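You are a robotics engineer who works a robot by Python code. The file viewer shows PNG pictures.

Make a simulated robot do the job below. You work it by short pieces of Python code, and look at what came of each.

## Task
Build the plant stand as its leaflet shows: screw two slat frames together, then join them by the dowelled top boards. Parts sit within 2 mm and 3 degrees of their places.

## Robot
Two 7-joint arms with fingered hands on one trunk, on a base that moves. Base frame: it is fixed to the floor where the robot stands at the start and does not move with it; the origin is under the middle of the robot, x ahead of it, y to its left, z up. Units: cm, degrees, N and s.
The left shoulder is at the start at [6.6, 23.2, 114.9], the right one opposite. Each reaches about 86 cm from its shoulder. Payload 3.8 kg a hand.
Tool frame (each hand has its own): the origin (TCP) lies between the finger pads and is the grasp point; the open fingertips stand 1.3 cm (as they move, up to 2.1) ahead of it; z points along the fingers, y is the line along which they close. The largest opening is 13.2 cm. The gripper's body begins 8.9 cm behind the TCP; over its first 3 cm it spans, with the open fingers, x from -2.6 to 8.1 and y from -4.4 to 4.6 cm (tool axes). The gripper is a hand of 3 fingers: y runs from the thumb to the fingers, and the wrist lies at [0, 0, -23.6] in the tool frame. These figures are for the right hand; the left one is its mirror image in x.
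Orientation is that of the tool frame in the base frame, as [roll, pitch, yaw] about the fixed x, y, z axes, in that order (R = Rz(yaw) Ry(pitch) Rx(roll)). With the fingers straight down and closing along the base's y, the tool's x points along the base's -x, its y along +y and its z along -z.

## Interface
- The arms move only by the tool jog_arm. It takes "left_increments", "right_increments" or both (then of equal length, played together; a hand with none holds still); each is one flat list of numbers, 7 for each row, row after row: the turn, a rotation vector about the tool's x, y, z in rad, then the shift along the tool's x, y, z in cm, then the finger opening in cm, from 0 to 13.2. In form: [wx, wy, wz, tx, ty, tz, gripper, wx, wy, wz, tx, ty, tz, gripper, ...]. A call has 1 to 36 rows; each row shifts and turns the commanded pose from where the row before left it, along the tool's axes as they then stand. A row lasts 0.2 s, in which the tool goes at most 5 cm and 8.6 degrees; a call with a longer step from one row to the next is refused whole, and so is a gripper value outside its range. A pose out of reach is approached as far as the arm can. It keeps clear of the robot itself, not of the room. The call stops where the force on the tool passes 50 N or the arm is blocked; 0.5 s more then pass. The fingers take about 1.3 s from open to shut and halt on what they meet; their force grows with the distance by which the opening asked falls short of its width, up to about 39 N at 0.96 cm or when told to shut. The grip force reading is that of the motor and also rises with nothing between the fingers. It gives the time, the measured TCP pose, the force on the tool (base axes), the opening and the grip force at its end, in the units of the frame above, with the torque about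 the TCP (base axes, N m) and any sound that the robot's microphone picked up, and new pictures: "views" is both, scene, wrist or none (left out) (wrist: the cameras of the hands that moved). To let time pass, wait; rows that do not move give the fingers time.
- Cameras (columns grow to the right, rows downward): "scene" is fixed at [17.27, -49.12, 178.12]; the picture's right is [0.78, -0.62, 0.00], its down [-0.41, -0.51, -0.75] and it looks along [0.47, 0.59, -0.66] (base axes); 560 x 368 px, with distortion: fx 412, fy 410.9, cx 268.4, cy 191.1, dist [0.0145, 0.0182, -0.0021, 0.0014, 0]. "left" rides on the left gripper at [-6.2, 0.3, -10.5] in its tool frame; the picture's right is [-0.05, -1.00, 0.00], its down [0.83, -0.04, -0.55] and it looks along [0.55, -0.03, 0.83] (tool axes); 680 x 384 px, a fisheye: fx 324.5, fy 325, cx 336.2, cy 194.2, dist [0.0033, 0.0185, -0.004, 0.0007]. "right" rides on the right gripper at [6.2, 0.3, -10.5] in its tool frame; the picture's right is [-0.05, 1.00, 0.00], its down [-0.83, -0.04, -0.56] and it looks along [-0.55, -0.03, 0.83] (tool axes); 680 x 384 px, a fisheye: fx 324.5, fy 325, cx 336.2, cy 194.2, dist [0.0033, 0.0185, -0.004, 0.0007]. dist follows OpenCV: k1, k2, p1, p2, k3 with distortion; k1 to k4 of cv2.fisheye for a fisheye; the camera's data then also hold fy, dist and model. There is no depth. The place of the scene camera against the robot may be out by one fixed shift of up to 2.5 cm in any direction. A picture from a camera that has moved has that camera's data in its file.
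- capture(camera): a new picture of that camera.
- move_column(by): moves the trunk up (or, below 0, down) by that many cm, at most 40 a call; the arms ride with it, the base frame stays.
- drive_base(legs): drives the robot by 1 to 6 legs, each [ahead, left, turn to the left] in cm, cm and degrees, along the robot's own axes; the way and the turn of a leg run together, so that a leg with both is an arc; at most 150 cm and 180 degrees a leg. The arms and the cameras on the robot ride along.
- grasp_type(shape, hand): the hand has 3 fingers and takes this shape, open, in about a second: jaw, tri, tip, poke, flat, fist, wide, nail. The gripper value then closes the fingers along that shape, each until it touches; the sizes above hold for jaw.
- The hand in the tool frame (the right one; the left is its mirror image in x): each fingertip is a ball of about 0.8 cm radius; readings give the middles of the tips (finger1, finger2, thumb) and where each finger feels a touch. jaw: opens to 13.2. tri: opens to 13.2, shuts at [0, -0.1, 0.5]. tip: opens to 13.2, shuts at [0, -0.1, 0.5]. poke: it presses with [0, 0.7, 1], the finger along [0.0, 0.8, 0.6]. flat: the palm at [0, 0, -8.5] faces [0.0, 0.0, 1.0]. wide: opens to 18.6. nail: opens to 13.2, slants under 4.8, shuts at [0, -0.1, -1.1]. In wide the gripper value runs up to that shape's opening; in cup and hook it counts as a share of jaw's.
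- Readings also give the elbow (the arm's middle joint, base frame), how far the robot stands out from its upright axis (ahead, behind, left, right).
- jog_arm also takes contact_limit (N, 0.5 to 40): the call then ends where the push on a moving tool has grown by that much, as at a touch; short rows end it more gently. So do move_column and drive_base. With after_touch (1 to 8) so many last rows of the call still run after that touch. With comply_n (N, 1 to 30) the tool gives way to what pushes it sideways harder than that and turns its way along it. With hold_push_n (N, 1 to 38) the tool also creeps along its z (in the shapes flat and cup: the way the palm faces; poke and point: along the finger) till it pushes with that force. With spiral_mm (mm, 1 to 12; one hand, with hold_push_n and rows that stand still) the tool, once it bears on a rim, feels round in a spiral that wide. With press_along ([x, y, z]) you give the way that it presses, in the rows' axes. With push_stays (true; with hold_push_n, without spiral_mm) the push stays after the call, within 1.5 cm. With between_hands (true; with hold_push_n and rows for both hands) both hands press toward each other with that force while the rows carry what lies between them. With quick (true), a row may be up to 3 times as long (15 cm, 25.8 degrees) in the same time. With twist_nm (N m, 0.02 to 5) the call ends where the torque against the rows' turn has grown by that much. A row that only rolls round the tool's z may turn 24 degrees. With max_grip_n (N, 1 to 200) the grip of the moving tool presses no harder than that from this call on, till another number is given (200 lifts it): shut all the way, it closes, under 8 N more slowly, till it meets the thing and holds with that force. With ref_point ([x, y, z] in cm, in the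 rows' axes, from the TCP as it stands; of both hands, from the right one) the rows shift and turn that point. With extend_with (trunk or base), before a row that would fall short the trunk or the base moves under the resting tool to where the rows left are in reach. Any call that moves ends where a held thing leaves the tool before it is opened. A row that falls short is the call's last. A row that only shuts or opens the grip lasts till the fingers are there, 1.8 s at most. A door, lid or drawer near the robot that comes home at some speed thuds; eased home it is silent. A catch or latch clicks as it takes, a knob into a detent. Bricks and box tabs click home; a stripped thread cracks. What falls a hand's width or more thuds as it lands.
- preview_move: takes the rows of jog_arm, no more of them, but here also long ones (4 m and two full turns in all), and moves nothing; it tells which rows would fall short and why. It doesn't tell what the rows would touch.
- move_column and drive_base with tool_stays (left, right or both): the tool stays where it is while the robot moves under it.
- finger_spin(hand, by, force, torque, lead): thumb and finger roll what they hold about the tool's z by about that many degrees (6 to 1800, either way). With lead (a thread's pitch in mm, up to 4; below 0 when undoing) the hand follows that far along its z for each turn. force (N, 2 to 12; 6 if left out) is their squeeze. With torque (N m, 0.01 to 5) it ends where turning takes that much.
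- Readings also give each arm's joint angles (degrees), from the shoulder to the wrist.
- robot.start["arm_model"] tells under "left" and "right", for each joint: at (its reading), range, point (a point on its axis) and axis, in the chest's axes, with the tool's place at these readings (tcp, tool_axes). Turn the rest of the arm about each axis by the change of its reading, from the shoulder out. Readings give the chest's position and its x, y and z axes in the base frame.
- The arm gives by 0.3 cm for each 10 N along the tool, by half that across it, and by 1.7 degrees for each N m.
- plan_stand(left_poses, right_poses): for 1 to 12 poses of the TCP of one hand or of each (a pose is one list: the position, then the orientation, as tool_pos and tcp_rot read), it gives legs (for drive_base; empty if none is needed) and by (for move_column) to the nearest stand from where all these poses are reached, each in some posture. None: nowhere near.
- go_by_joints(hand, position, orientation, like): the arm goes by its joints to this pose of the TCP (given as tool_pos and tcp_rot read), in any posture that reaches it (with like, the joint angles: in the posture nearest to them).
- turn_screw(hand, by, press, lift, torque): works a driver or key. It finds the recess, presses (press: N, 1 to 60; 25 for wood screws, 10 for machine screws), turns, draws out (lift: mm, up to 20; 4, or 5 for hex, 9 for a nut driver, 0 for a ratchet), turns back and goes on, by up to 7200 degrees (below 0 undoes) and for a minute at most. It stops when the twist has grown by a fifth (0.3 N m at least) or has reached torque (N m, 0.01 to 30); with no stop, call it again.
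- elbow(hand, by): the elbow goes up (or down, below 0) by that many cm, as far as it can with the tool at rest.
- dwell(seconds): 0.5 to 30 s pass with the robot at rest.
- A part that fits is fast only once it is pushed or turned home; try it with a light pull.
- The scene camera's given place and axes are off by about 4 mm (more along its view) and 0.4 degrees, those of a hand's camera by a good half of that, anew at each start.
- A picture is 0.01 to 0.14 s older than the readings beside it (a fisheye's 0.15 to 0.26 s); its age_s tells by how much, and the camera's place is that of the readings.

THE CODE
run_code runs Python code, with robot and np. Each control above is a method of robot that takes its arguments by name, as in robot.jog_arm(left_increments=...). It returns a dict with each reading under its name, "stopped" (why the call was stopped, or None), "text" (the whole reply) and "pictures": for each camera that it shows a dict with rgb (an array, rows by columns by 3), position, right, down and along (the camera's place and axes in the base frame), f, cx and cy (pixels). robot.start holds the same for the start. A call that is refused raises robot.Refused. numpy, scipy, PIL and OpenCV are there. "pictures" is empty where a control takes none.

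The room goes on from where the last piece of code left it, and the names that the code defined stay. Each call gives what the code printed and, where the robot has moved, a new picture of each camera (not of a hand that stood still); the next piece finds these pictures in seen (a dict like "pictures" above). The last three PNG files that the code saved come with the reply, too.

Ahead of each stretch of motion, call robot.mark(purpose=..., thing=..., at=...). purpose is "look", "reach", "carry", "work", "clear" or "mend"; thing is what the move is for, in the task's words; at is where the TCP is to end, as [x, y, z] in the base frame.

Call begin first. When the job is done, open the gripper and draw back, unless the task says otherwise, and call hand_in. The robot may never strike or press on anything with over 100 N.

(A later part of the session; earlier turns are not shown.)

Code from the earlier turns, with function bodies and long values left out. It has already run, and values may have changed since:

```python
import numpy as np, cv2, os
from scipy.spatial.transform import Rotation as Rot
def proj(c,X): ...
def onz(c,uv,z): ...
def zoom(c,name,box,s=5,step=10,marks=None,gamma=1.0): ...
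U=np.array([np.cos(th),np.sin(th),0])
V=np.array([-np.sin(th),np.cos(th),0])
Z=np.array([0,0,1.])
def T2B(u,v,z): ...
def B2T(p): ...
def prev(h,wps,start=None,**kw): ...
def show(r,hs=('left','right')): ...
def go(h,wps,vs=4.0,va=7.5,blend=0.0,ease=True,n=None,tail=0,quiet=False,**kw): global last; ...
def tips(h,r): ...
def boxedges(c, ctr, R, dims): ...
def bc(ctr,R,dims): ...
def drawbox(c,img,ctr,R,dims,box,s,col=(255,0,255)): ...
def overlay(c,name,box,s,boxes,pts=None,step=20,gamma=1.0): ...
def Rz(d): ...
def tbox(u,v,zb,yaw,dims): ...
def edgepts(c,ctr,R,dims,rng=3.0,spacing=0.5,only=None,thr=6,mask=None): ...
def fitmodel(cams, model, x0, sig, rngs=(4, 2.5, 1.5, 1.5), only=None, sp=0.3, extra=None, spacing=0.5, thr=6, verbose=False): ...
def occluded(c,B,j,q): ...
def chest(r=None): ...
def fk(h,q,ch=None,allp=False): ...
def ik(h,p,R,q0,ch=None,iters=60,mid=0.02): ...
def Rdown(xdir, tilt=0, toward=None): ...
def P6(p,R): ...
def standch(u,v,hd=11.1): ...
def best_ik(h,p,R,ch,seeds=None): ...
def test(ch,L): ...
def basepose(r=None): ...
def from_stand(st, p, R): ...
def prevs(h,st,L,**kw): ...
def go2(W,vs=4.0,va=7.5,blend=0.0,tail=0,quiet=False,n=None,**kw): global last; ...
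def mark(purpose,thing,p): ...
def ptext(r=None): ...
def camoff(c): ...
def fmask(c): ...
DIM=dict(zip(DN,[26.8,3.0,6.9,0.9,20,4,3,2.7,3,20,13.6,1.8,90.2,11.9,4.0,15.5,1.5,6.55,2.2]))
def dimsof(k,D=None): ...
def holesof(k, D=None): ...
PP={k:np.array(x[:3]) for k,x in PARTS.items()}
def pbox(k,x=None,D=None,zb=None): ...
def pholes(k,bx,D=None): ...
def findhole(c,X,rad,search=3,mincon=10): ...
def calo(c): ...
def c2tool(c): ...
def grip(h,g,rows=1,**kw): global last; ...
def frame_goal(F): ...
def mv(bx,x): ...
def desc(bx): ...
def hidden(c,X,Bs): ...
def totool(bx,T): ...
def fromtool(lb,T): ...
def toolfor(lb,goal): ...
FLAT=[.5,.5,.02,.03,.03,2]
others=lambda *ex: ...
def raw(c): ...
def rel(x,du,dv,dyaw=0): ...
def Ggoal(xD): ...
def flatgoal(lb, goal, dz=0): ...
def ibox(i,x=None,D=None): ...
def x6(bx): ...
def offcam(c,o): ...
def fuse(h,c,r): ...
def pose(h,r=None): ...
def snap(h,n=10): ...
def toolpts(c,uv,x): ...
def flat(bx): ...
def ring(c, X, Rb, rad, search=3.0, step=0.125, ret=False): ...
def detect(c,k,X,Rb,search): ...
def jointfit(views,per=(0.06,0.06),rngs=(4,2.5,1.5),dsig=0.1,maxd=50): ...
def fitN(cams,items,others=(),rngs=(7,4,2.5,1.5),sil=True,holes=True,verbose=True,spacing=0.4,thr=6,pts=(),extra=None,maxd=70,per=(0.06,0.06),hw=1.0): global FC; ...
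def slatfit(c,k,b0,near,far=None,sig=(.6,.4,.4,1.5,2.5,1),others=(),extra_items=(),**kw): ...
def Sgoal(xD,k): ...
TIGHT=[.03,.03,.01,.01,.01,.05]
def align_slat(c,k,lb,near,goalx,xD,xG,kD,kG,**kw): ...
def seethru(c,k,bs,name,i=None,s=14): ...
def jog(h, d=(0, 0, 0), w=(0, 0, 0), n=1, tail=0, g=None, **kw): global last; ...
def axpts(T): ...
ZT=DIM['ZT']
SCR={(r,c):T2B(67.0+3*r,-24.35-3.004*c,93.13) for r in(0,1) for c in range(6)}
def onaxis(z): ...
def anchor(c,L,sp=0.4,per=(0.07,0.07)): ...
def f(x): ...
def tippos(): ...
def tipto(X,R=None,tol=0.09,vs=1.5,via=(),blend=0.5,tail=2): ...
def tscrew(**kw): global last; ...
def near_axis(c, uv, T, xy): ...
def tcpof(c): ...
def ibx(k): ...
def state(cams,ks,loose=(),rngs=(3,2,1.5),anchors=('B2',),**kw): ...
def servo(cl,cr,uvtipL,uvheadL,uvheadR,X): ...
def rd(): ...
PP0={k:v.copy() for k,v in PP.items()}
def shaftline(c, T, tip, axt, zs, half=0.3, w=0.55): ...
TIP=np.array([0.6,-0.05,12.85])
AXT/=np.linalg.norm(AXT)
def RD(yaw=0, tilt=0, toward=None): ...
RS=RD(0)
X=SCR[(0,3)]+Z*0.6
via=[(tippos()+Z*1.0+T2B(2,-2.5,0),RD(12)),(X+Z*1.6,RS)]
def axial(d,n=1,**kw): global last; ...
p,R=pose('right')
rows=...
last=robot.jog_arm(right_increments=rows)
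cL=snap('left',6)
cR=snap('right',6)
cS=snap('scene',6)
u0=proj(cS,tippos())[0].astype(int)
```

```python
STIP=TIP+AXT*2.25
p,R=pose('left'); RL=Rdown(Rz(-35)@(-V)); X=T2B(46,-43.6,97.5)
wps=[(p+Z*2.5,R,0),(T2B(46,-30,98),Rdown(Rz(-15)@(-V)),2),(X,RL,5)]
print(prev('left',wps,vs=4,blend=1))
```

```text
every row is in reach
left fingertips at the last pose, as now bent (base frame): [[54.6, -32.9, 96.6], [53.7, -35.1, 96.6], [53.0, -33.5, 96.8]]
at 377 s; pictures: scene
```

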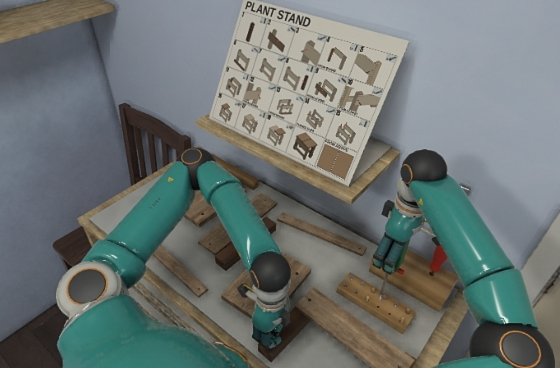

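```python
mark('reach','light leg',X)
go('left',wps,vs=4,blend=1,tail=2)
cL=snap('left',8);cS=snap('scene',6);cR=snap('right',6)
PP['G1']=PP0['G1'].copy()
B=fitN([cL,cS,cR],[('W2',ibx('W2'),[.06,.06,.02,.02,.02,.15]),('D2',ibx('D2'),[.06,.06,.02,.02,.02,.15]),('G1',ibx('G1'),FLAT),('B2',ibx('B2'),TIGHT)],rngs=(6,4,2,1.5))
overlay(FC[0],'a.png',(100,0,680,384),2,B[:3])
print(B2T(pholes('W2',B[0])),B2T(pholes('D2',B[1])),B2T(pholes('G1',B[2])))
```

```text
left T [ 46.02 -43.41  96.48] rot [179.4, 0.2, -113.6] F [-0.1, -0.2, -0.6] w 4.98 gf 0.1 J [126.8, 2.7, -74.9, 75.3, -77.5, 88.5, 64.8]
  err [ 0.08  0.16 -0.96] 0.74 t 380.1
fit n 331 med 0.12 inl 0.95 holes [[-0.3, -0.5], [-0.1, 0.1], [-1.4, -0.9], [0.2, -0.1], [0.1, -0.1]] cam [-0.08  0.09  0.03 -0.02 -0.02  0.01 -0.02  0.   -0.   -0.   -0.02  0.   -0.02  0.01  0.01 -0.01 -0.   -0.  ]
  W2 ctr [ 56.5  -32.31  93.62] rpy [ -0.    -0.   -92.73] moved [ 0.06 -0.02  0.   -0.    0.    0.15]
  D2 ctr [ 51.03 -20.67  91.69] rpy [ 0.   -0.   -2.25] moved [ 0.03 -0.03 -0.    0.   -0.    0.02]
  G1 ctr [ 50.45 -43.5   91.67] rpy [-0.    0.   -3.57] moved [-0.06  0.68 -0.01 -0.    0.   -3.71]
  B2 ctr [55.78 -8.52 91.08] rpy [0.   0.   4.06] moved [0.02 0.   0.   0.   0.   0.  ]
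[[ 55.93 -44.09  94.06]
 [ 57.06 -20.53  94.06]] [[ 57.03 -20.45  93.18]
 [ 45.59 -20.    93.18]] [[ 56.43 -43.68  93.13]
 [ 45.01 -42.97  93.13]]
at 380 s; pictures: scene, left, a.png
```

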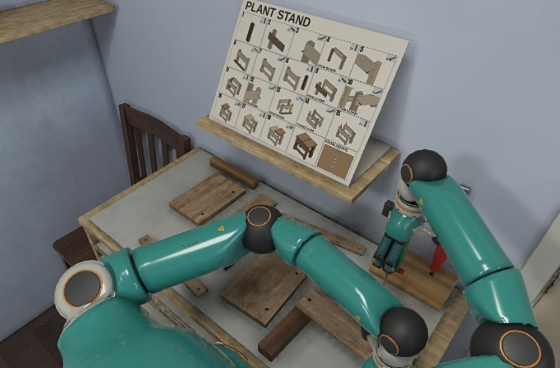

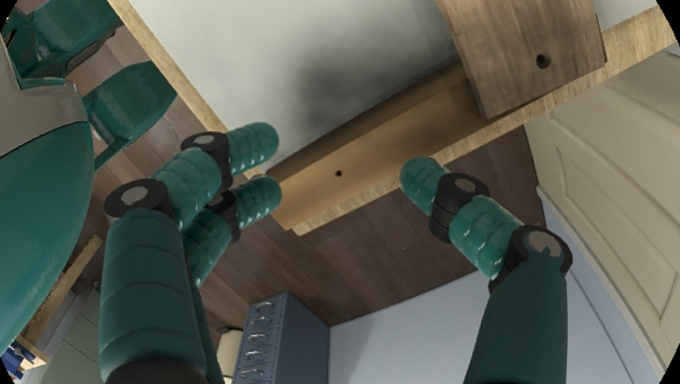

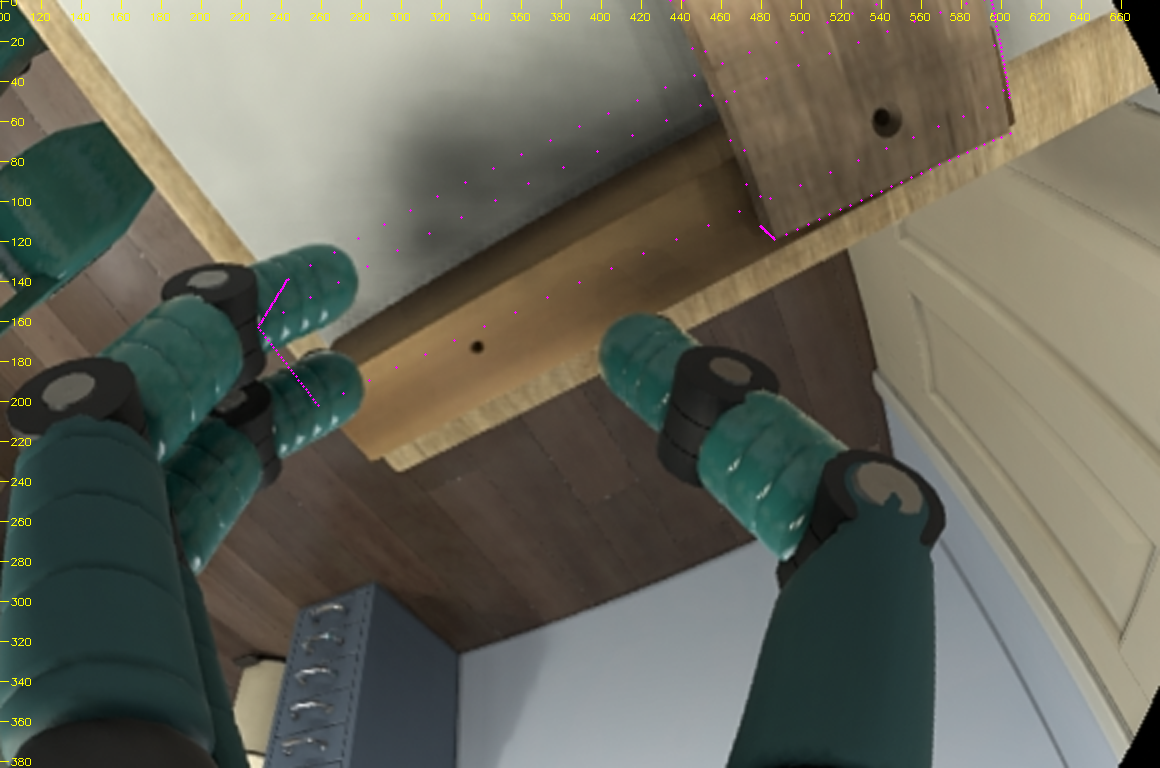

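```python
fL=FC[0]
zoom(cL,'a.png',(250,0,640,260),s=3,gamma=0.8)
zt=ZT+DIM['tG']
for uv in [(338,173.5),(285,229.5),(486,119),(460,98),(282,181)]: print(uv,B2T(onz(fL,uv,zt)))
print(B2T(onz(fL,(265,170),ZT)),B2T(onz(fL,(460,61),ZT)))
```

```text
(338, 173.5) [[ 44.91 -44.93  93.14]]
(285, 229.5) [[ 40.5  -46.45  93.14]]
(486, 119) [[ 52.54 -45.98  93.14]]
(460, 98) [[ 51.75 -44.39  93.14]]
(282, 181) [[ 42.28 -43.83  93.14]]
[[ 40.39 -43.85  90.21]] [[ 53.14 -43.79  90.21]]
at 380 s; pictures: a.png
```

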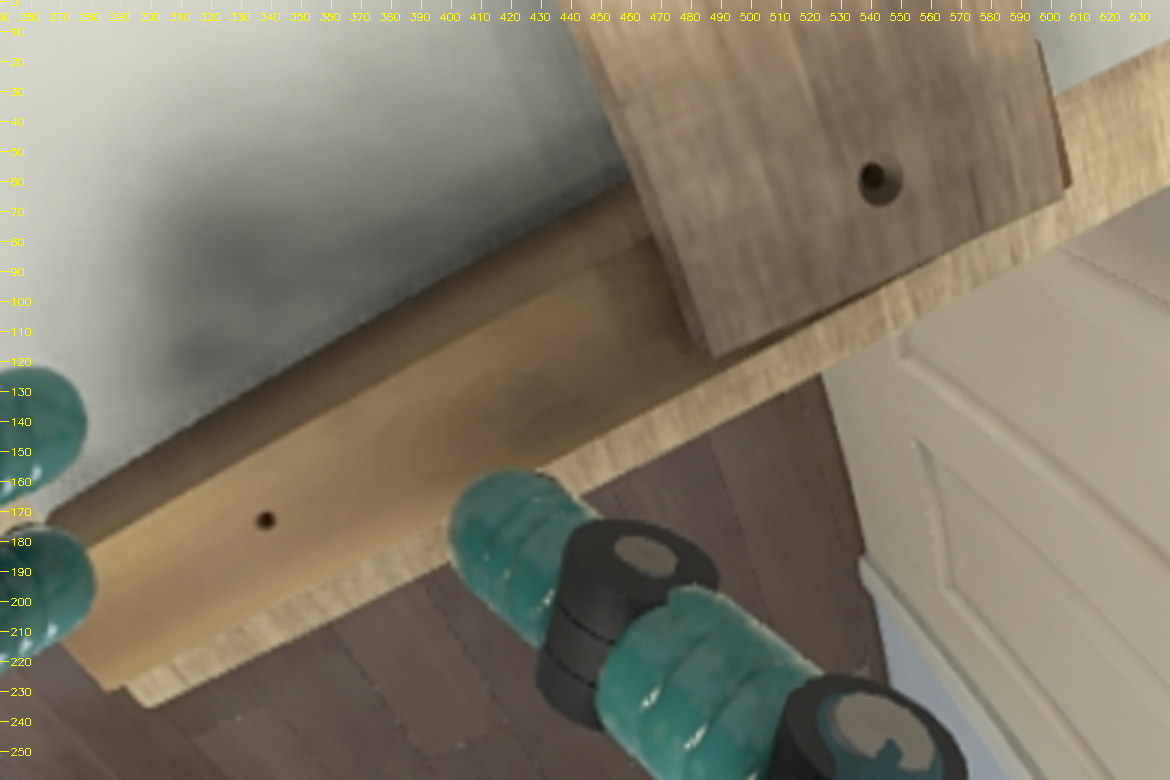

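```python
PP['G1']=np.array([50.35,-45.1,0.2])
B=fitN([cL,cS,cR],[('W2',ibx('W2'),[.06,.06,.02,.02,.02,.15]),('D2',ibx('D2'),[.06,.06,.02,.02,.02,.15]),('G1',ibx('G1'),FLAT),('B2',ibx('B2'),TIGHT)],rngs=(4,2,1.5))
overlay(FC[0],'a.png',(250,0,640,260),3,B[:3],gamma=0.8)
for k,b in zip(('W2','D2','G1'),B): PP[k]=flat(b); print(k,PP[k],B2T(pholes(k,b)))
print('goal',Ggoal(PP['D2']))
```

```text
fit n 398 med 0.12 inl 0.96 holes [[-0.4, -0.3], [0.3, 0.1], [-1.4, -0.9], [0.2, -0.1], [0.1, -0.1]] cam [-0.1   0.1  -0.01 -0.02 -0.04 -0.01 -0.02  0.   -0.   -0.   -0.02  0.   -0.02  0.01  0.   -0.01 -0.   -0.  ]
  W2 ctr [ 56.5  -32.31  93.62] rpy [ -0.    -0.   -92.73] moved [ 0.06 -0.02  0.   -0.    0.    0.15]
  D2 ctr [ 51.03 -20.67  91.69] rpy [ 0.   -0.   -2.25] moved [ 0.03 -0.03 -0.    0.   -0.    0.02]
  G1 ctr [ 50.38 -45.03  91.66] rpy [-0.   -0.    1.05] moved [ 0.03  0.07 -0.01 -0.   -0.    0.85]
  B2 ctr [55.78 -8.52 91.08] rpy [0.   0.   4.06] moved [0.02 0.   0.   0.   0.   0.  ]
W2 [ 56.5  -32.31 -92.73] [[ 55.93 -44.09  94.07]
 [ 57.06 -20.52  94.07]]
D2 [ 51.03 -20.67  -2.25] [[ 57.03 -20.45  93.18]
 [ 45.59 -20.    93.18]]
G1 [ 50.38 -45.03   1.05] [[ 56.36 -44.73  93.13]
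 [ 44.92 -44.94  93.13]]
goal [ 50.11 -43.99  -2.25]
at 380 s; pictures: a.png
```

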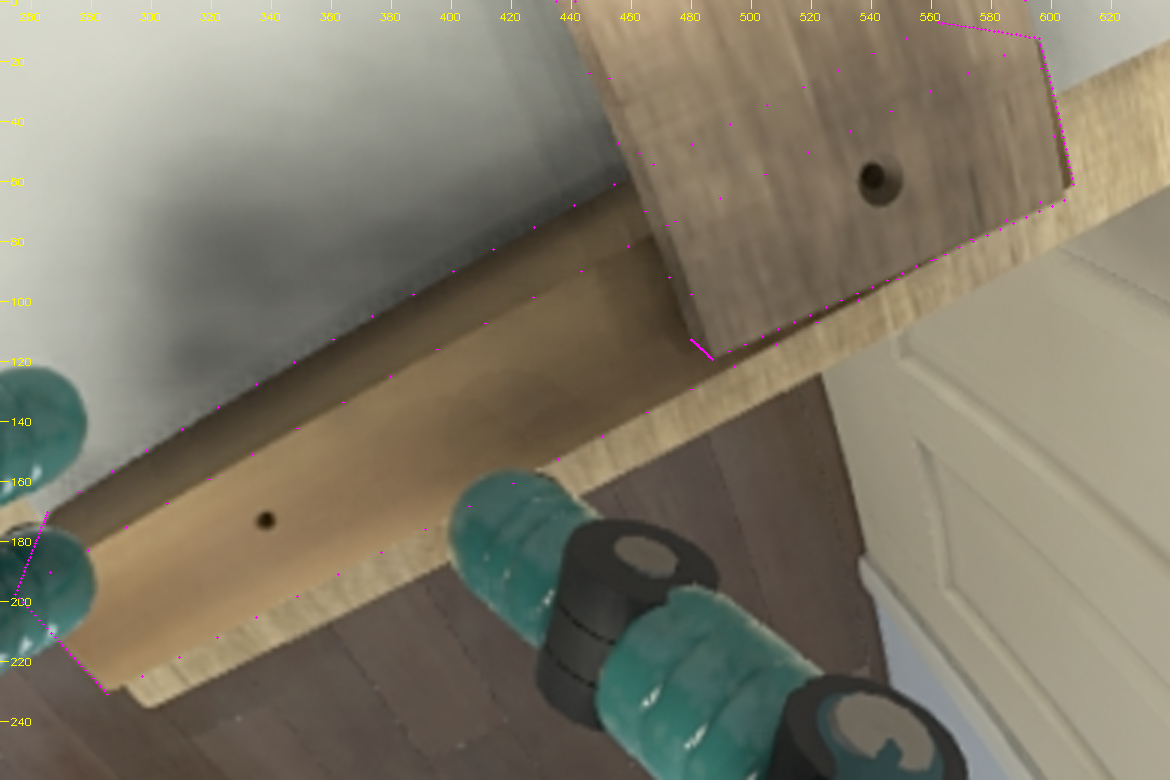

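```python
xG=PP['G1']; g=rel(xG,-2.0,0)
RG=Rdown(Rz(xG[2])@(-U)); X=T2B(g[0],g[1],92.55)
wps=[(X+Z*3.2,RG,5.5),(X,RG,5.5)]
print(prev('left',wps,vs=3,blend=0.7))
mark('reach','light leg',X)
go('left',wps,vs=2.5,blend=0.7,tail=2)
cL=snap('left',6)
B=fitN([cL],[('W2*',ibx('W2'),TIGHT),('G1',ibx('G1'),[.1,.1,.02,.02,.02,.3])],rngs=(6,3,1.5))
overlay(FC[0],'a.png',(140,0,540,384),2.5 if 0 else 2,B)
print('leg in tool',totool(B[1],tcpof(FC[0]))[0])
```

```text
every row is in reach
left fingertips at the last pose, as now bent (base frame): [[56.6, -31.5, 92.0], [54.3, -32.0, 92.1], [56.8, -38.3, 92.2]]
left T [ 48.33 -44.96  92.67] rot [-179.7, -0.3, -167.9] F [-0.5, 0.3, -0.2] w 5.34 gf 0.1 J [121.9, -1.7, -75.8, 67.8, -83.1, 87.3, 5.7]
  err [-0.09 -0.03  0.07] 0.44 t 382.8
fit n 103 med 0.23 inl 0.98 holes [[-0.1, -0.1]] cam [ 0.    0.04 -0.01 -0.01 -0.02  0.05]
  W2* ctr [ 56.5  -32.31  93.62] rpy [ -0.     0.   -92.69] moved [ 0.    0.   -0.    0.   -0.    0.04]
  G1 ctr [ 50.41 -45.02  91.67] rpy [ 0.   -0.    0.96] moved [ 0.03  0.01 -0.    0.   -0.   -0.09]
leg in tool [-2.16  0.05  0.96]
at 383 s; pictures: scene, left, a.png
```

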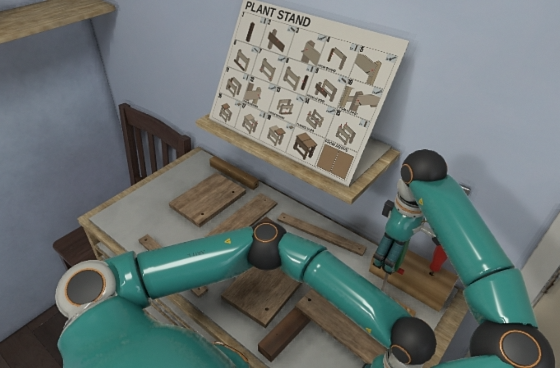

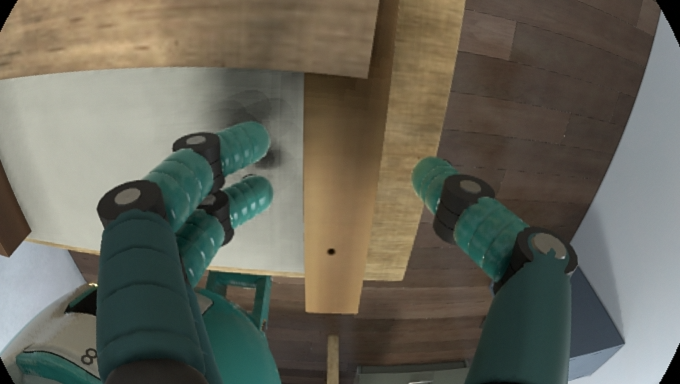

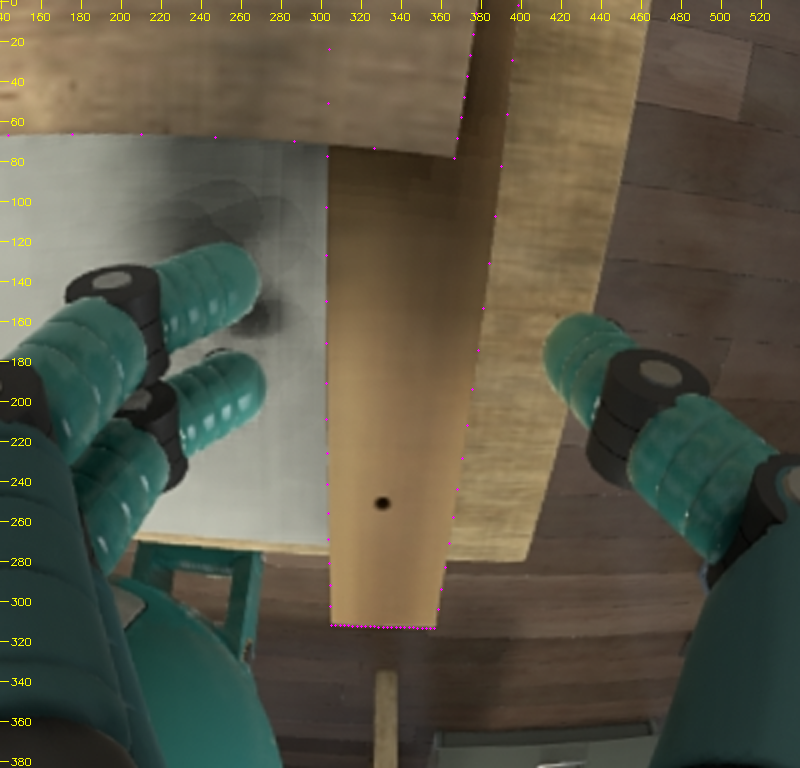

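```python
def Gfrom(xW,dyaw=0.0):
    # light leg whose top pilot lies under the slat's right hole
    h=rel(xW,DIM['hs'],0); yaw=xW[2]+90+dyaw; hl=holesof('G1')[0]
    return rel(np.array([h[0],h[1],yaw]),-hl[0],-hl[1])
grip('left',0,max_grip_n=25)
cL=snap('left',6)
B=fitN([cL],[('W2*',ibx('W2'),TIGHT),('G1',B[1],[.15,.15,.05,.5,.3,.5])],rngs=(6,3,1.5))
T=tcpof(FC[0]); lbG=totool(B[1],T)
goal=pbox('G1',Gfrom(flat(B[0]),0.5)); print(desc(goal))
def planar(T,b,goal):
    # tool pose after sliding box b onto goal in the plane
    a=flat(goal)[2]-flat(b)[2]; Rr=Rz(a); d=goal[0]-b[0]; d[2]=0
    return b[0]+d+Rr@(T[0]-b[0]),Rr@T[1]
p1,R1=planar(T,B[1],goal); p,R=pose('left'); p1=p1-T[0]+p; R1=R1@T[1].T@R
mark('carry','light leg',p1)
go('left',[(p1,R1,None)],n=4,tail=2)
cL=snap('left',8)
B=fitN([cL],[('W2*',ibx('W2'),[.06,.06,.01,.01,.01,.1]),('G1',fromtool(lbG,c2tool(cL)),[.15,.15,.05,.5,.3,.5])],rngs=(6,3,1.5))
overlay(FC[0],'a.png',(140,0,540,384),2,B)
print('hole-pilot',B2T(pholes('W2',B[0])[0]-pholes('G1',B[1])[0]),'dyaw',flat(B[1])[2]-flat(B[0])[2]-90)
```

```text
left grip 2.1 24.8 F [0.1, -0.5, -0.5] tips [[-1.19, 1.86, 0.45], [1.24, 1.88, 0.52], [0.02, -1.98, 0.41]] 
left_touch: [[-1.18, 1.42, 0.44], [1.09, 1.32, 0.51], [0.0, -1.35, 0.5]]
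right_touch: [[1.14, 2.06, 0.51], [-1.22, 2.17, 0.44], [0.06, -2.17, 0.24]]
fit n 90 med 0.19 inl 0.99 holes [[-0.2, -0.1]] cam [ 0.01  0.03  0.   -0.01 -0.01  0.02]
  W2* ctr [ 56.5  -32.3   93.62] rpy [  0.     0.   -92.71] moved [ 0.01  0.   -0.    0.   -0.    0.02]
  G1 ctr [ 50.42 -45.06  91.67] rpy [ 0.1  -0.05  1.18] moved [ 0.01 -0.04 -0.    0.1  -0.04  0.22]
ctr [ 49.96 -44.05  91.67] rpy [ 0.    0.   -2.21]
left T [ 47.96 -44.01  92.63] rot [-179.9, -0.3, -171.4] F [-0.5, -1.0, -0.2] w 2.19 gf 24.9 J [121.4, 0.6, -75.8, 72.1, -83.3, 87.2, 4.3]
  err [ 0.13 -0.1   0.05] 0.16 t 385.9
fit n 90 med 0.23 inl 0.9 holes [[0.1, 0.0]] cam [-0.01 -0.03  0.03  0.01  0.01 -0.02]
  W2* ctr [ 56.49 -32.32  93.62] rpy [ -0.    -0.   -92.77] moved [-0.01 -0.02  0.   -0.    0.   -0.04]
  G1 ctr [ 50.12 -44.1   91.73] rpy [ 0.08  0.08 -2.53] moved [-0.    0.05  0.03 -0.12  0.22 -0.26]
hole-pilot [-0.19  0.06  0.87] dyaw 0.243446768761018
at 387 s; pictures: scene, left, a.png
```

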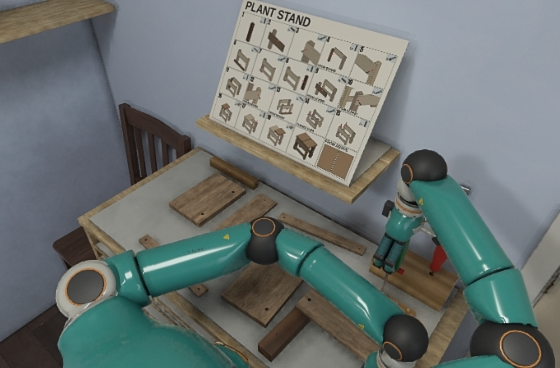

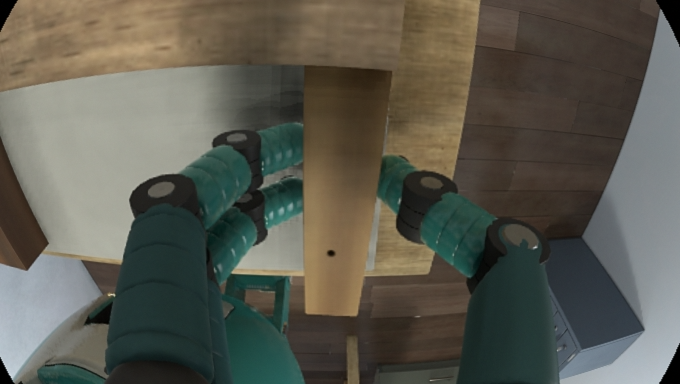

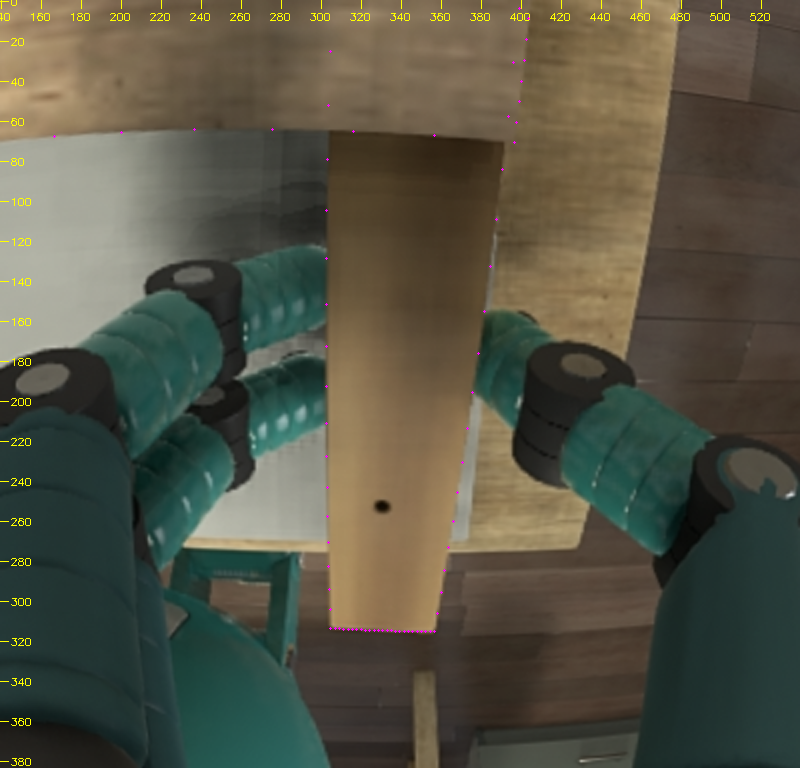

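```python
overlay(FC[0],'a.png',(350,0,440,100),9,B,gamma=0.9)
zoom(cL,'b.png',(350,0,440,100),s=9)
```

```text
at 387 s; pictures: a.png, b.png
```

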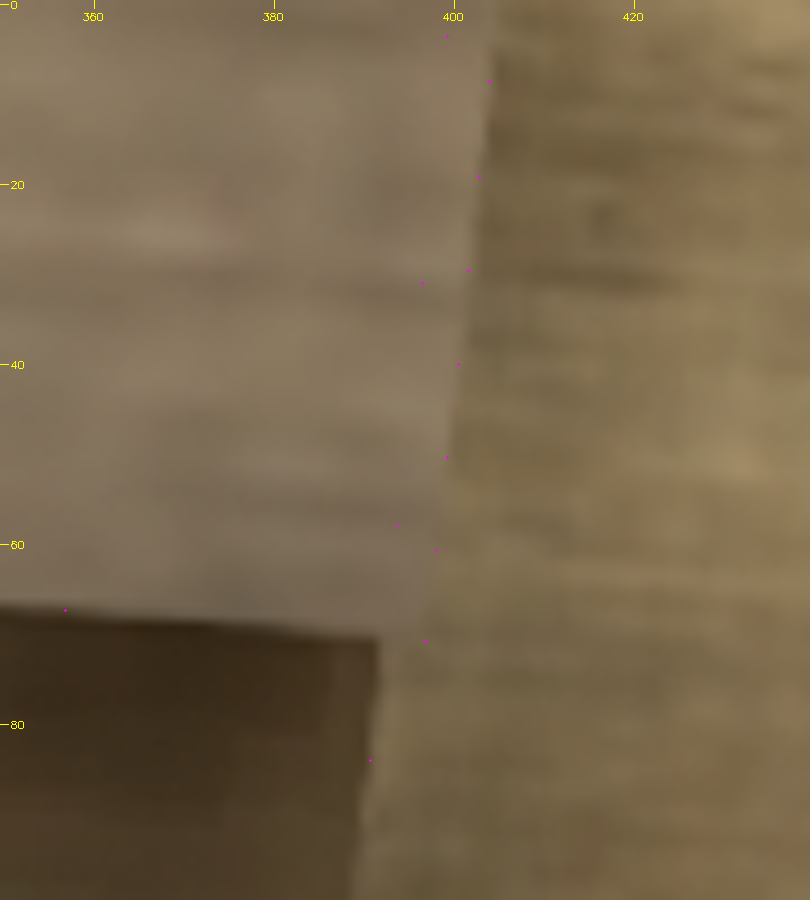

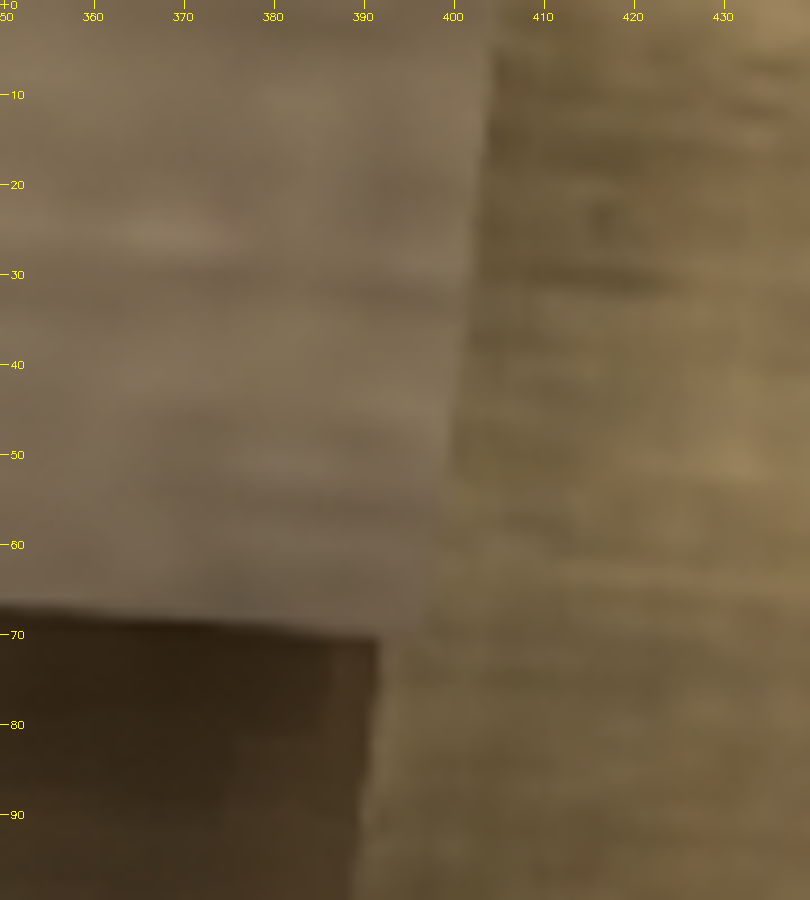

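```python
jog('left',(-0.2,0.04,0),(0,0,0.3),n=1,tail=2)
cL=snap('left',8)
B=fitN([cL],[('W2*',ibx('W2'),[.06,.06,.01,.01,.01,.1]),('G1',fromtool(lbG,c2tool(cL)),[.15,.15,.02,.1,.1,.5])],rngs=(6,3,1.5))
print('hole-pilot',B2T(pholes('W2',B[0])[0]-pholes('G1',B[1])[0]),'dyaw',flat(B[1])[2]-flat(B[0])[2]-90)
```

```text
left T [ 47.81 -43.98  92.52] rot [-179.9, -0.3, -171.4] F [-0.1, -0.4, 0.1] w 2.19 gf 24.5 J [121.3, 0.7, -75.9, 72.6, -83.3, 87.2, 4.7]
fit n 92 med 0.21 inl 0.93 holes [[0.2, 0.1]] cam [ 0.01 -0.05  0.04  0.02  0.01 -0.03]
  W2* ctr [ 56.48 -32.3   93.62] rpy [ -0.    -0.   -92.81] moved [-0.01  0.01  0.   -0.    0.   -0.08]
  G1 ctr [ 49.92 -44.03  91.57] rpy [ 0.18 -0.08 -2.57] moved [-0.    0.03  0.01 -0.    0.04 -0.28]
hole-pilot [-0.    0.03  1.02] dyaw 0.23838423954182986
at 388 s; pictures: scene
```

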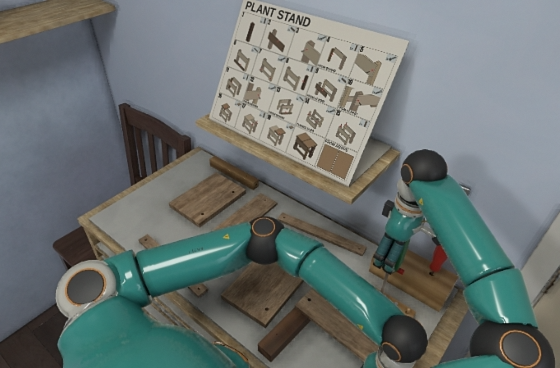

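```python
PP['W2']=flat(B[0]); PP['G1']=flat(B[1])
RS=RD(0)
f=rel(PP['G1'],-6.0,0); RL=Rdown(Rz(-32)@(-V)); XL=T2B(f[0],f[1],94.35)
p,R=pose('left')
hole=pholes('W2',ibx('W2'))[0]
mark('clear','light leg',p+Z*2.6)
go('left',[(p,R,4.6)],n=2,quiet=True)
Wl=[(p+Z*2.7-U*0.5,R,4.6),(XL+Z*1.0,RL,0.5),(XL,RL,0)]
Wr=[(hole+T2B(5,3.5,2.2)-RS@STIP,RS,None)]
mark('reach','light leg (hold it down), screw 2 to the hole',XL)
go2({'left':Wl,'right':Wr},vs=2.5,va=7.5,blend=0.6)
mark('work','light leg (hold it down)',XL-Z*0.4)
last=robot.jog_arm(left_increments=[0,0,0,0,0,0.15,0]*3+[0,0,0,0,0,0,0]*3,hold_push_n=20,push_stays=True,max_grip_n=200); show(last,('left',))
X=hole+Z*0.55
mark('carry','screw 2',X-RS@STIP)
go('right',[(X+Z*0.7-RS@STIP,RS,None),(X-RS@STIP,RS,None)],vs=2,blend=0.6,tail=2)
cL=snap('left',6);cR=snap('right',6)
B=fitN([cL,cR],[('W2*',ibx('W2'),[.08,.08,.01,.01,.01,.15]),('G1*',ibx('G1'),[.1,.1,.02,.05,.05,.4])],rngs=(4,2,1.5))
print('hole-pilot',B2T(pholes('W2',B[0])[0]-pholes('G1',B[1])[0]),'dyaw',flat(B[1])[2]-flat(B[0])[2]-90)
Tn=tcpof(FC[1]); hole=pholes('W2',B[0])[0]; sp=Tn[0]+Tn[1]@STIP; print('point-hole',B2T(sp-hole))
u0=proj(FC[0],hole)[0].astype(int); zoom(cL,'a.png',(u0[0]-30,u0[1]-30,min(680,u0[0]+70),u0[1]+60),s=9,marks=proj(FC[0],[hole,sp]))
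zoom(cR,'b.png',(300,40,380,120),s=10,marks=proj(FC[1],[hole,sp]))
overlay(FC[0],'c.png',(250,0,680,260),3,B)
```

```text
left T [ 43.83 -43.74  94.34] rot [-180.0, 0.0, -110.6] F [-0.7, 0.2, -0.6] w 0.01 gf 24.7 J [125.9, 1.5, -76.6, 79.4, -79.2, 85.4, 72.3]
  err [-0.06 -0.03  0.02] 0.33 t 392.6
right T [ 60.7  -40.56 111.49] rot [-179.6, 2.2, -79.0] F [0.0, -0.1, -3.4] w 3.97 gf 39.1 J [120.3, 71.0, -67.5, 99.2, -66.7, 103.9, 59.8]
  err [-0.2  -0.09  0.05] 0.24 t 392.6
left T [ 43.92 -43.87  93.63] rot [-179.3, -0.3, -110.4] F [0.7, 2.4, 23.8] w 0.01 gf 39.2 J [125.3, 1.4, -77.2, 79.8, -80.2, 84.3, 72.7]
right T [ 55.95 -43.87 109.83] rot [-179.7, 1.8, -79.0] F [0.0, -0.4, -2.9] w 3.97 gf 39.2 J [117.1, 81.0, -65.5, 111.4, -64.1, 102.1, 61.4]
  err [0.04 0.06 0.05] 0.2 t 395.6
fit n 180 med 0.16 inl 0.95 holes [] cam [-0.02  0.03 -0.06  0.   -0.02 -0.   -0.05 -0.   -0.03  0.02 -0.02 -0.01]
  W2* ctr [ 56.44 -32.29  93.62] rpy [  0.    -0.   -92.85] moved [-0.05  0.02  0.   -0.   -0.   -0.03]
  G1* ctr [ 49.91 -44.06  91.66] rpy [ 0.   -0.   -2.41] moved [-0.02 -0.03 -0.02  0.   -0.    0.17]
hole-pilot [-0.05  0.05  0.94] dyaw 0.43665938066511956
point-hole [ 0.14 -0.03  0.61]
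at 396 s; pictures: scene, right, left, a.png, b.png, c.png
```

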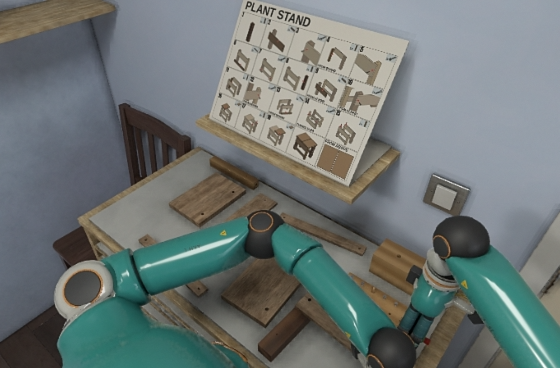

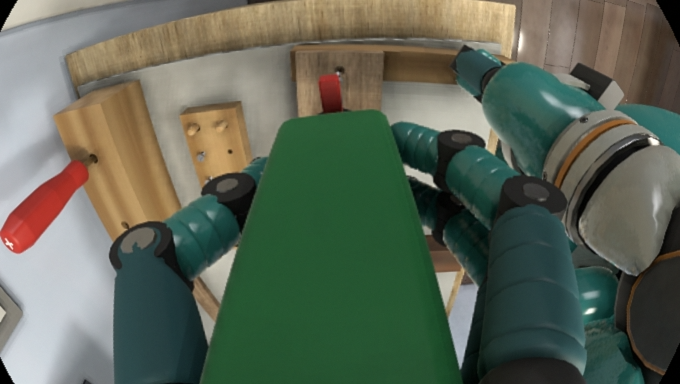

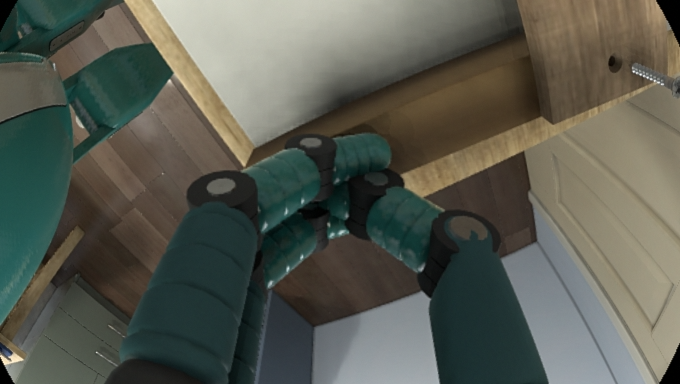

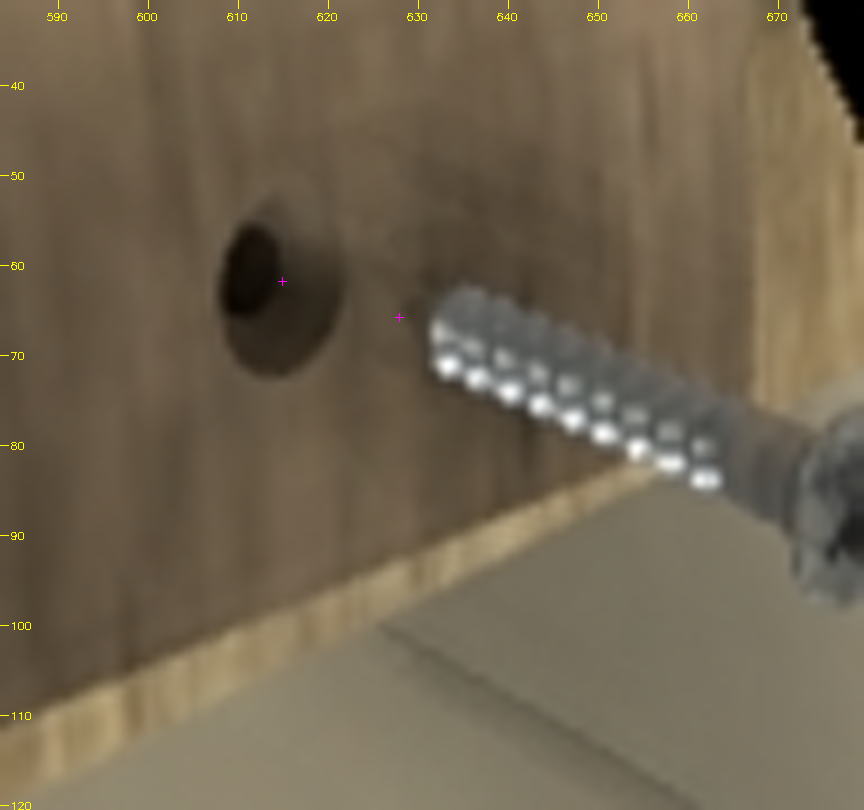

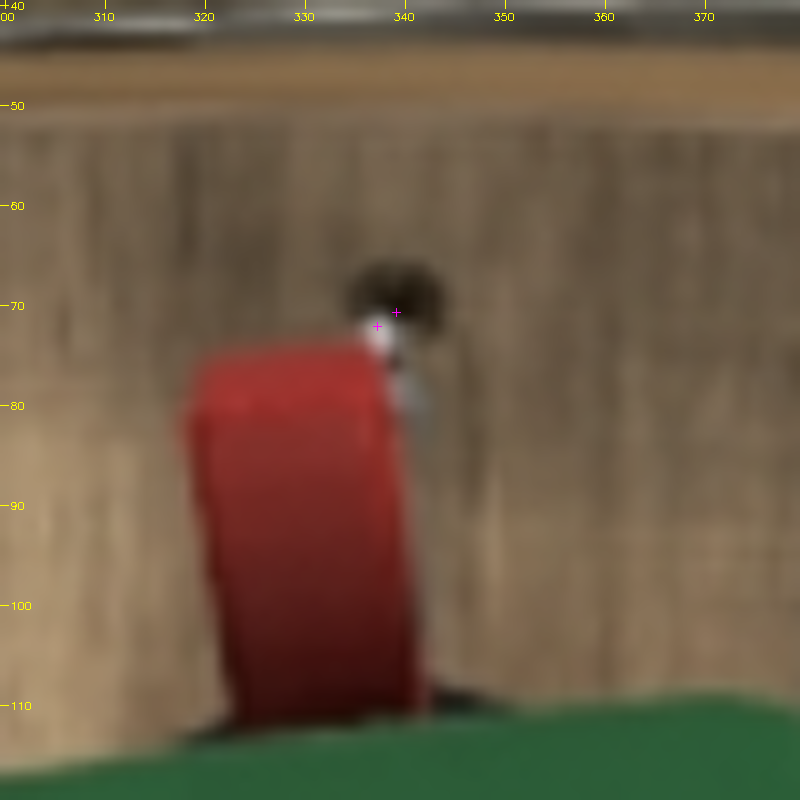

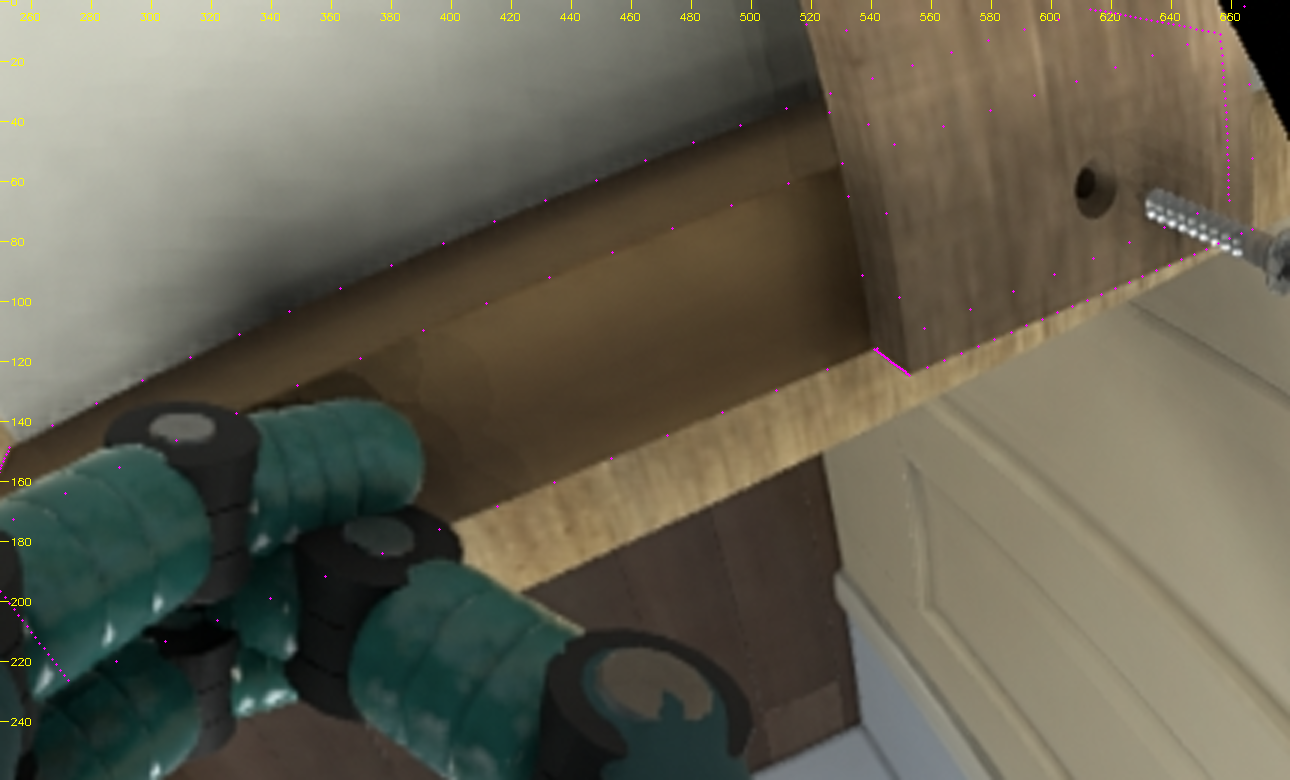

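```python
p,R=pose('right'); mark('carry','screw 2 (into its hole)',p-Z*1.9)
def rows_of(R,steps,g=0):
    out=[]
    for d in steps: out+=[0,0,0]+[float(a) for a in R.T@T2B(*d)]+[g]
    return out
last=robot.jog_arm(right_increments=rows_of(R,[(-0.14,0,-0.2),(0,0,-0.25)]+[(0,0,-0.2)]*10),contact_limit=4); rd()
print('tip',B2T(tippos()),'point z',(tippos()-Z*2.25)[2])
cL=snap('left',4);cR=snap('right',4)
zoom(cL,'a.png',(585,30,680,120),s=9); zoom(cR,'b.png',(300,40,380,120),s=10)
```

```text
t 398.4 z 107.91 F [-0.2, 0.0, -3.5] M [0.01, -0.03, 0.0] None stopped in row 11 (right hand): the force on the tool changed by as much as was asked; the commanded pose now lies on the row's line, as far along as the tool got []
tip [ 55.84 -44.08  95.06] point z 92.8067762240943
at 398 s; pictures: scene, right, a.png, b.png
```

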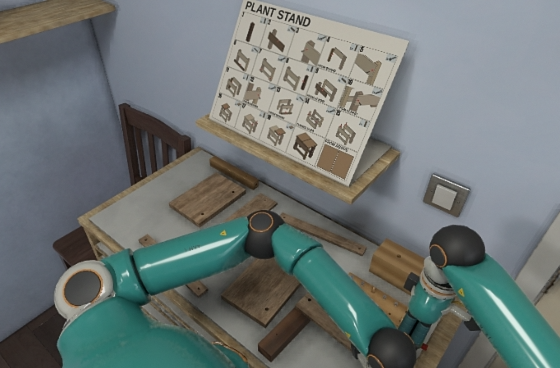

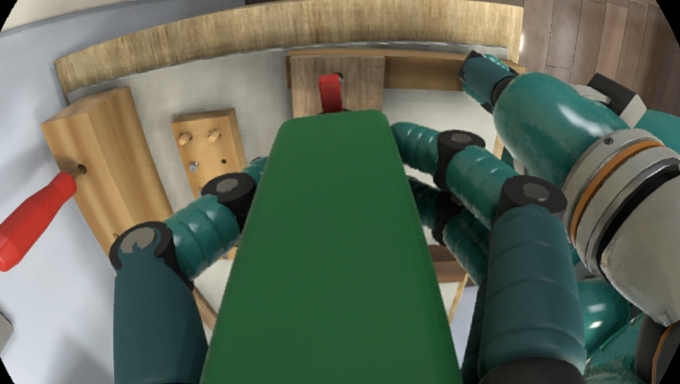

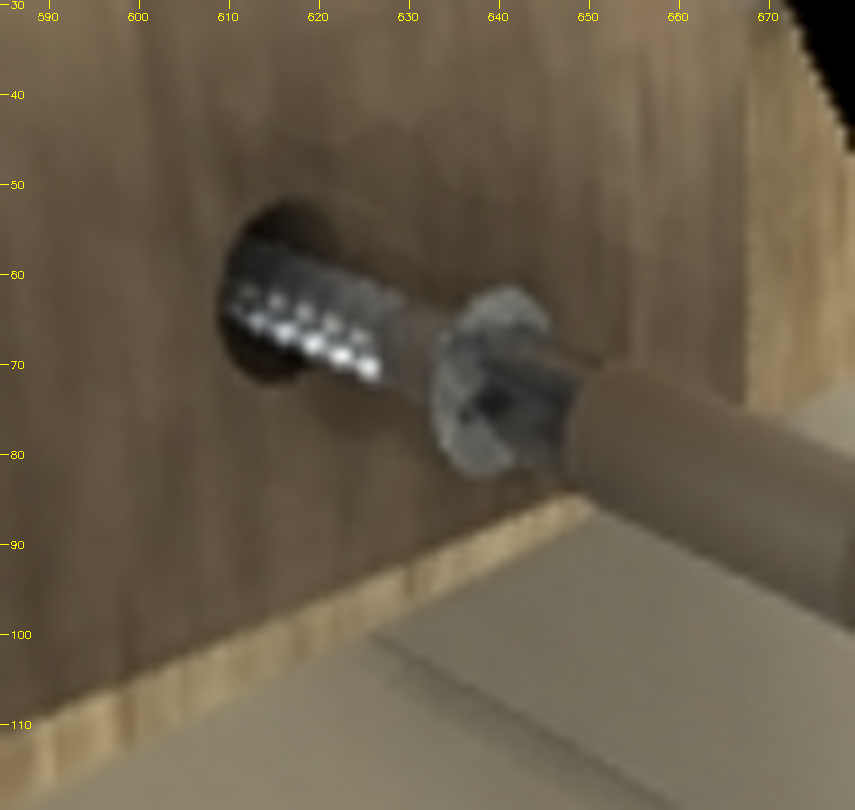

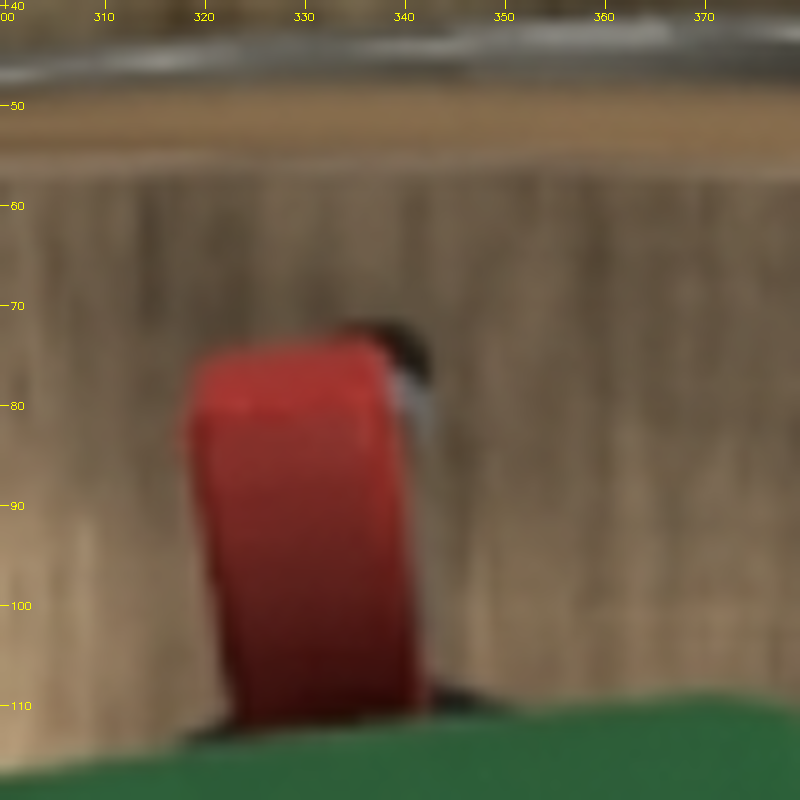

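```python
p,R=pose('right'); mark('work','screw 2 (drive it home)',p-Z*1.4)
def push(n,F=25):
    global last
    last=robot.jog_arm(right_increments=[0,0,0,0,0,0,0]*n,hold_push_n=F,press_along=[float(a) for a in AXT]); rd()
    extra=[l for l in last['text'].split('\n') if not l.startswith(('time_s','left_','right_','trunk','robot x','stands','chest','left joints','right joints'))]
    if extra: print('   ',extra)
push(12)
zs=[last['right_tool_pos'][2]]
for i in range(5):
    push(3); zs.append(last['right_tool_pos'][2])
    if last['stopped'] or abs(last['right_wrist_torque'][2])>0.7 or (zs[-2]-zs[-1]<0.06 and zs[-1]<106.9): break
cL=snap('left',3); zoom(cL,'a.png',(585,30,680,120),s=9)
show(last)
```

```text
t 401.1 z 107.93 F [-0.9, -0.3, 24.2] M [0.0, -0.1, -0.01] None None []
t 401.9 z 107.92 F [0.0, 0.7, 22.0] M [0.02, -0.06, -0.02] None None []
t 402.9 z 107.93 F [-0.3, 0.6, 19.2] M [0.2, -0.08, 0.0] None None []
t 403.7 z 107.94 F [0.2, -0.4, 22.3] M [-0.02, -0.14, -0.01] None None []
t 404.5 z 107.94 F [0.4, 0.1, 19.9] M [0.07, -0.1, 0.0] None None []
t 405.4 z 107.93 F [0.0, 0.4, 19.9] M [0.0, -0.14, 0.02] None None []
left T [ 43.81 -43.73  93.64] rot [-179.4, -0.3, -110.5] F [0.9, -0.5, 19.3] w 0.01 gf 39.3 J [125.3, 1.3, -77.2, 79.5, -80.1, 84.4, 72.5]
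right T [ 55.62 -43.91 107.93] rot [-178.6, 2.1, -78.8] F [0.0, 0.4, 19.9] w 3.97 gf 38.8 J [114.5, 82.0, -65.3, 114.5, -66.1, 99.1, 61.9]
at 406 s; pictures: scene, a.png
```

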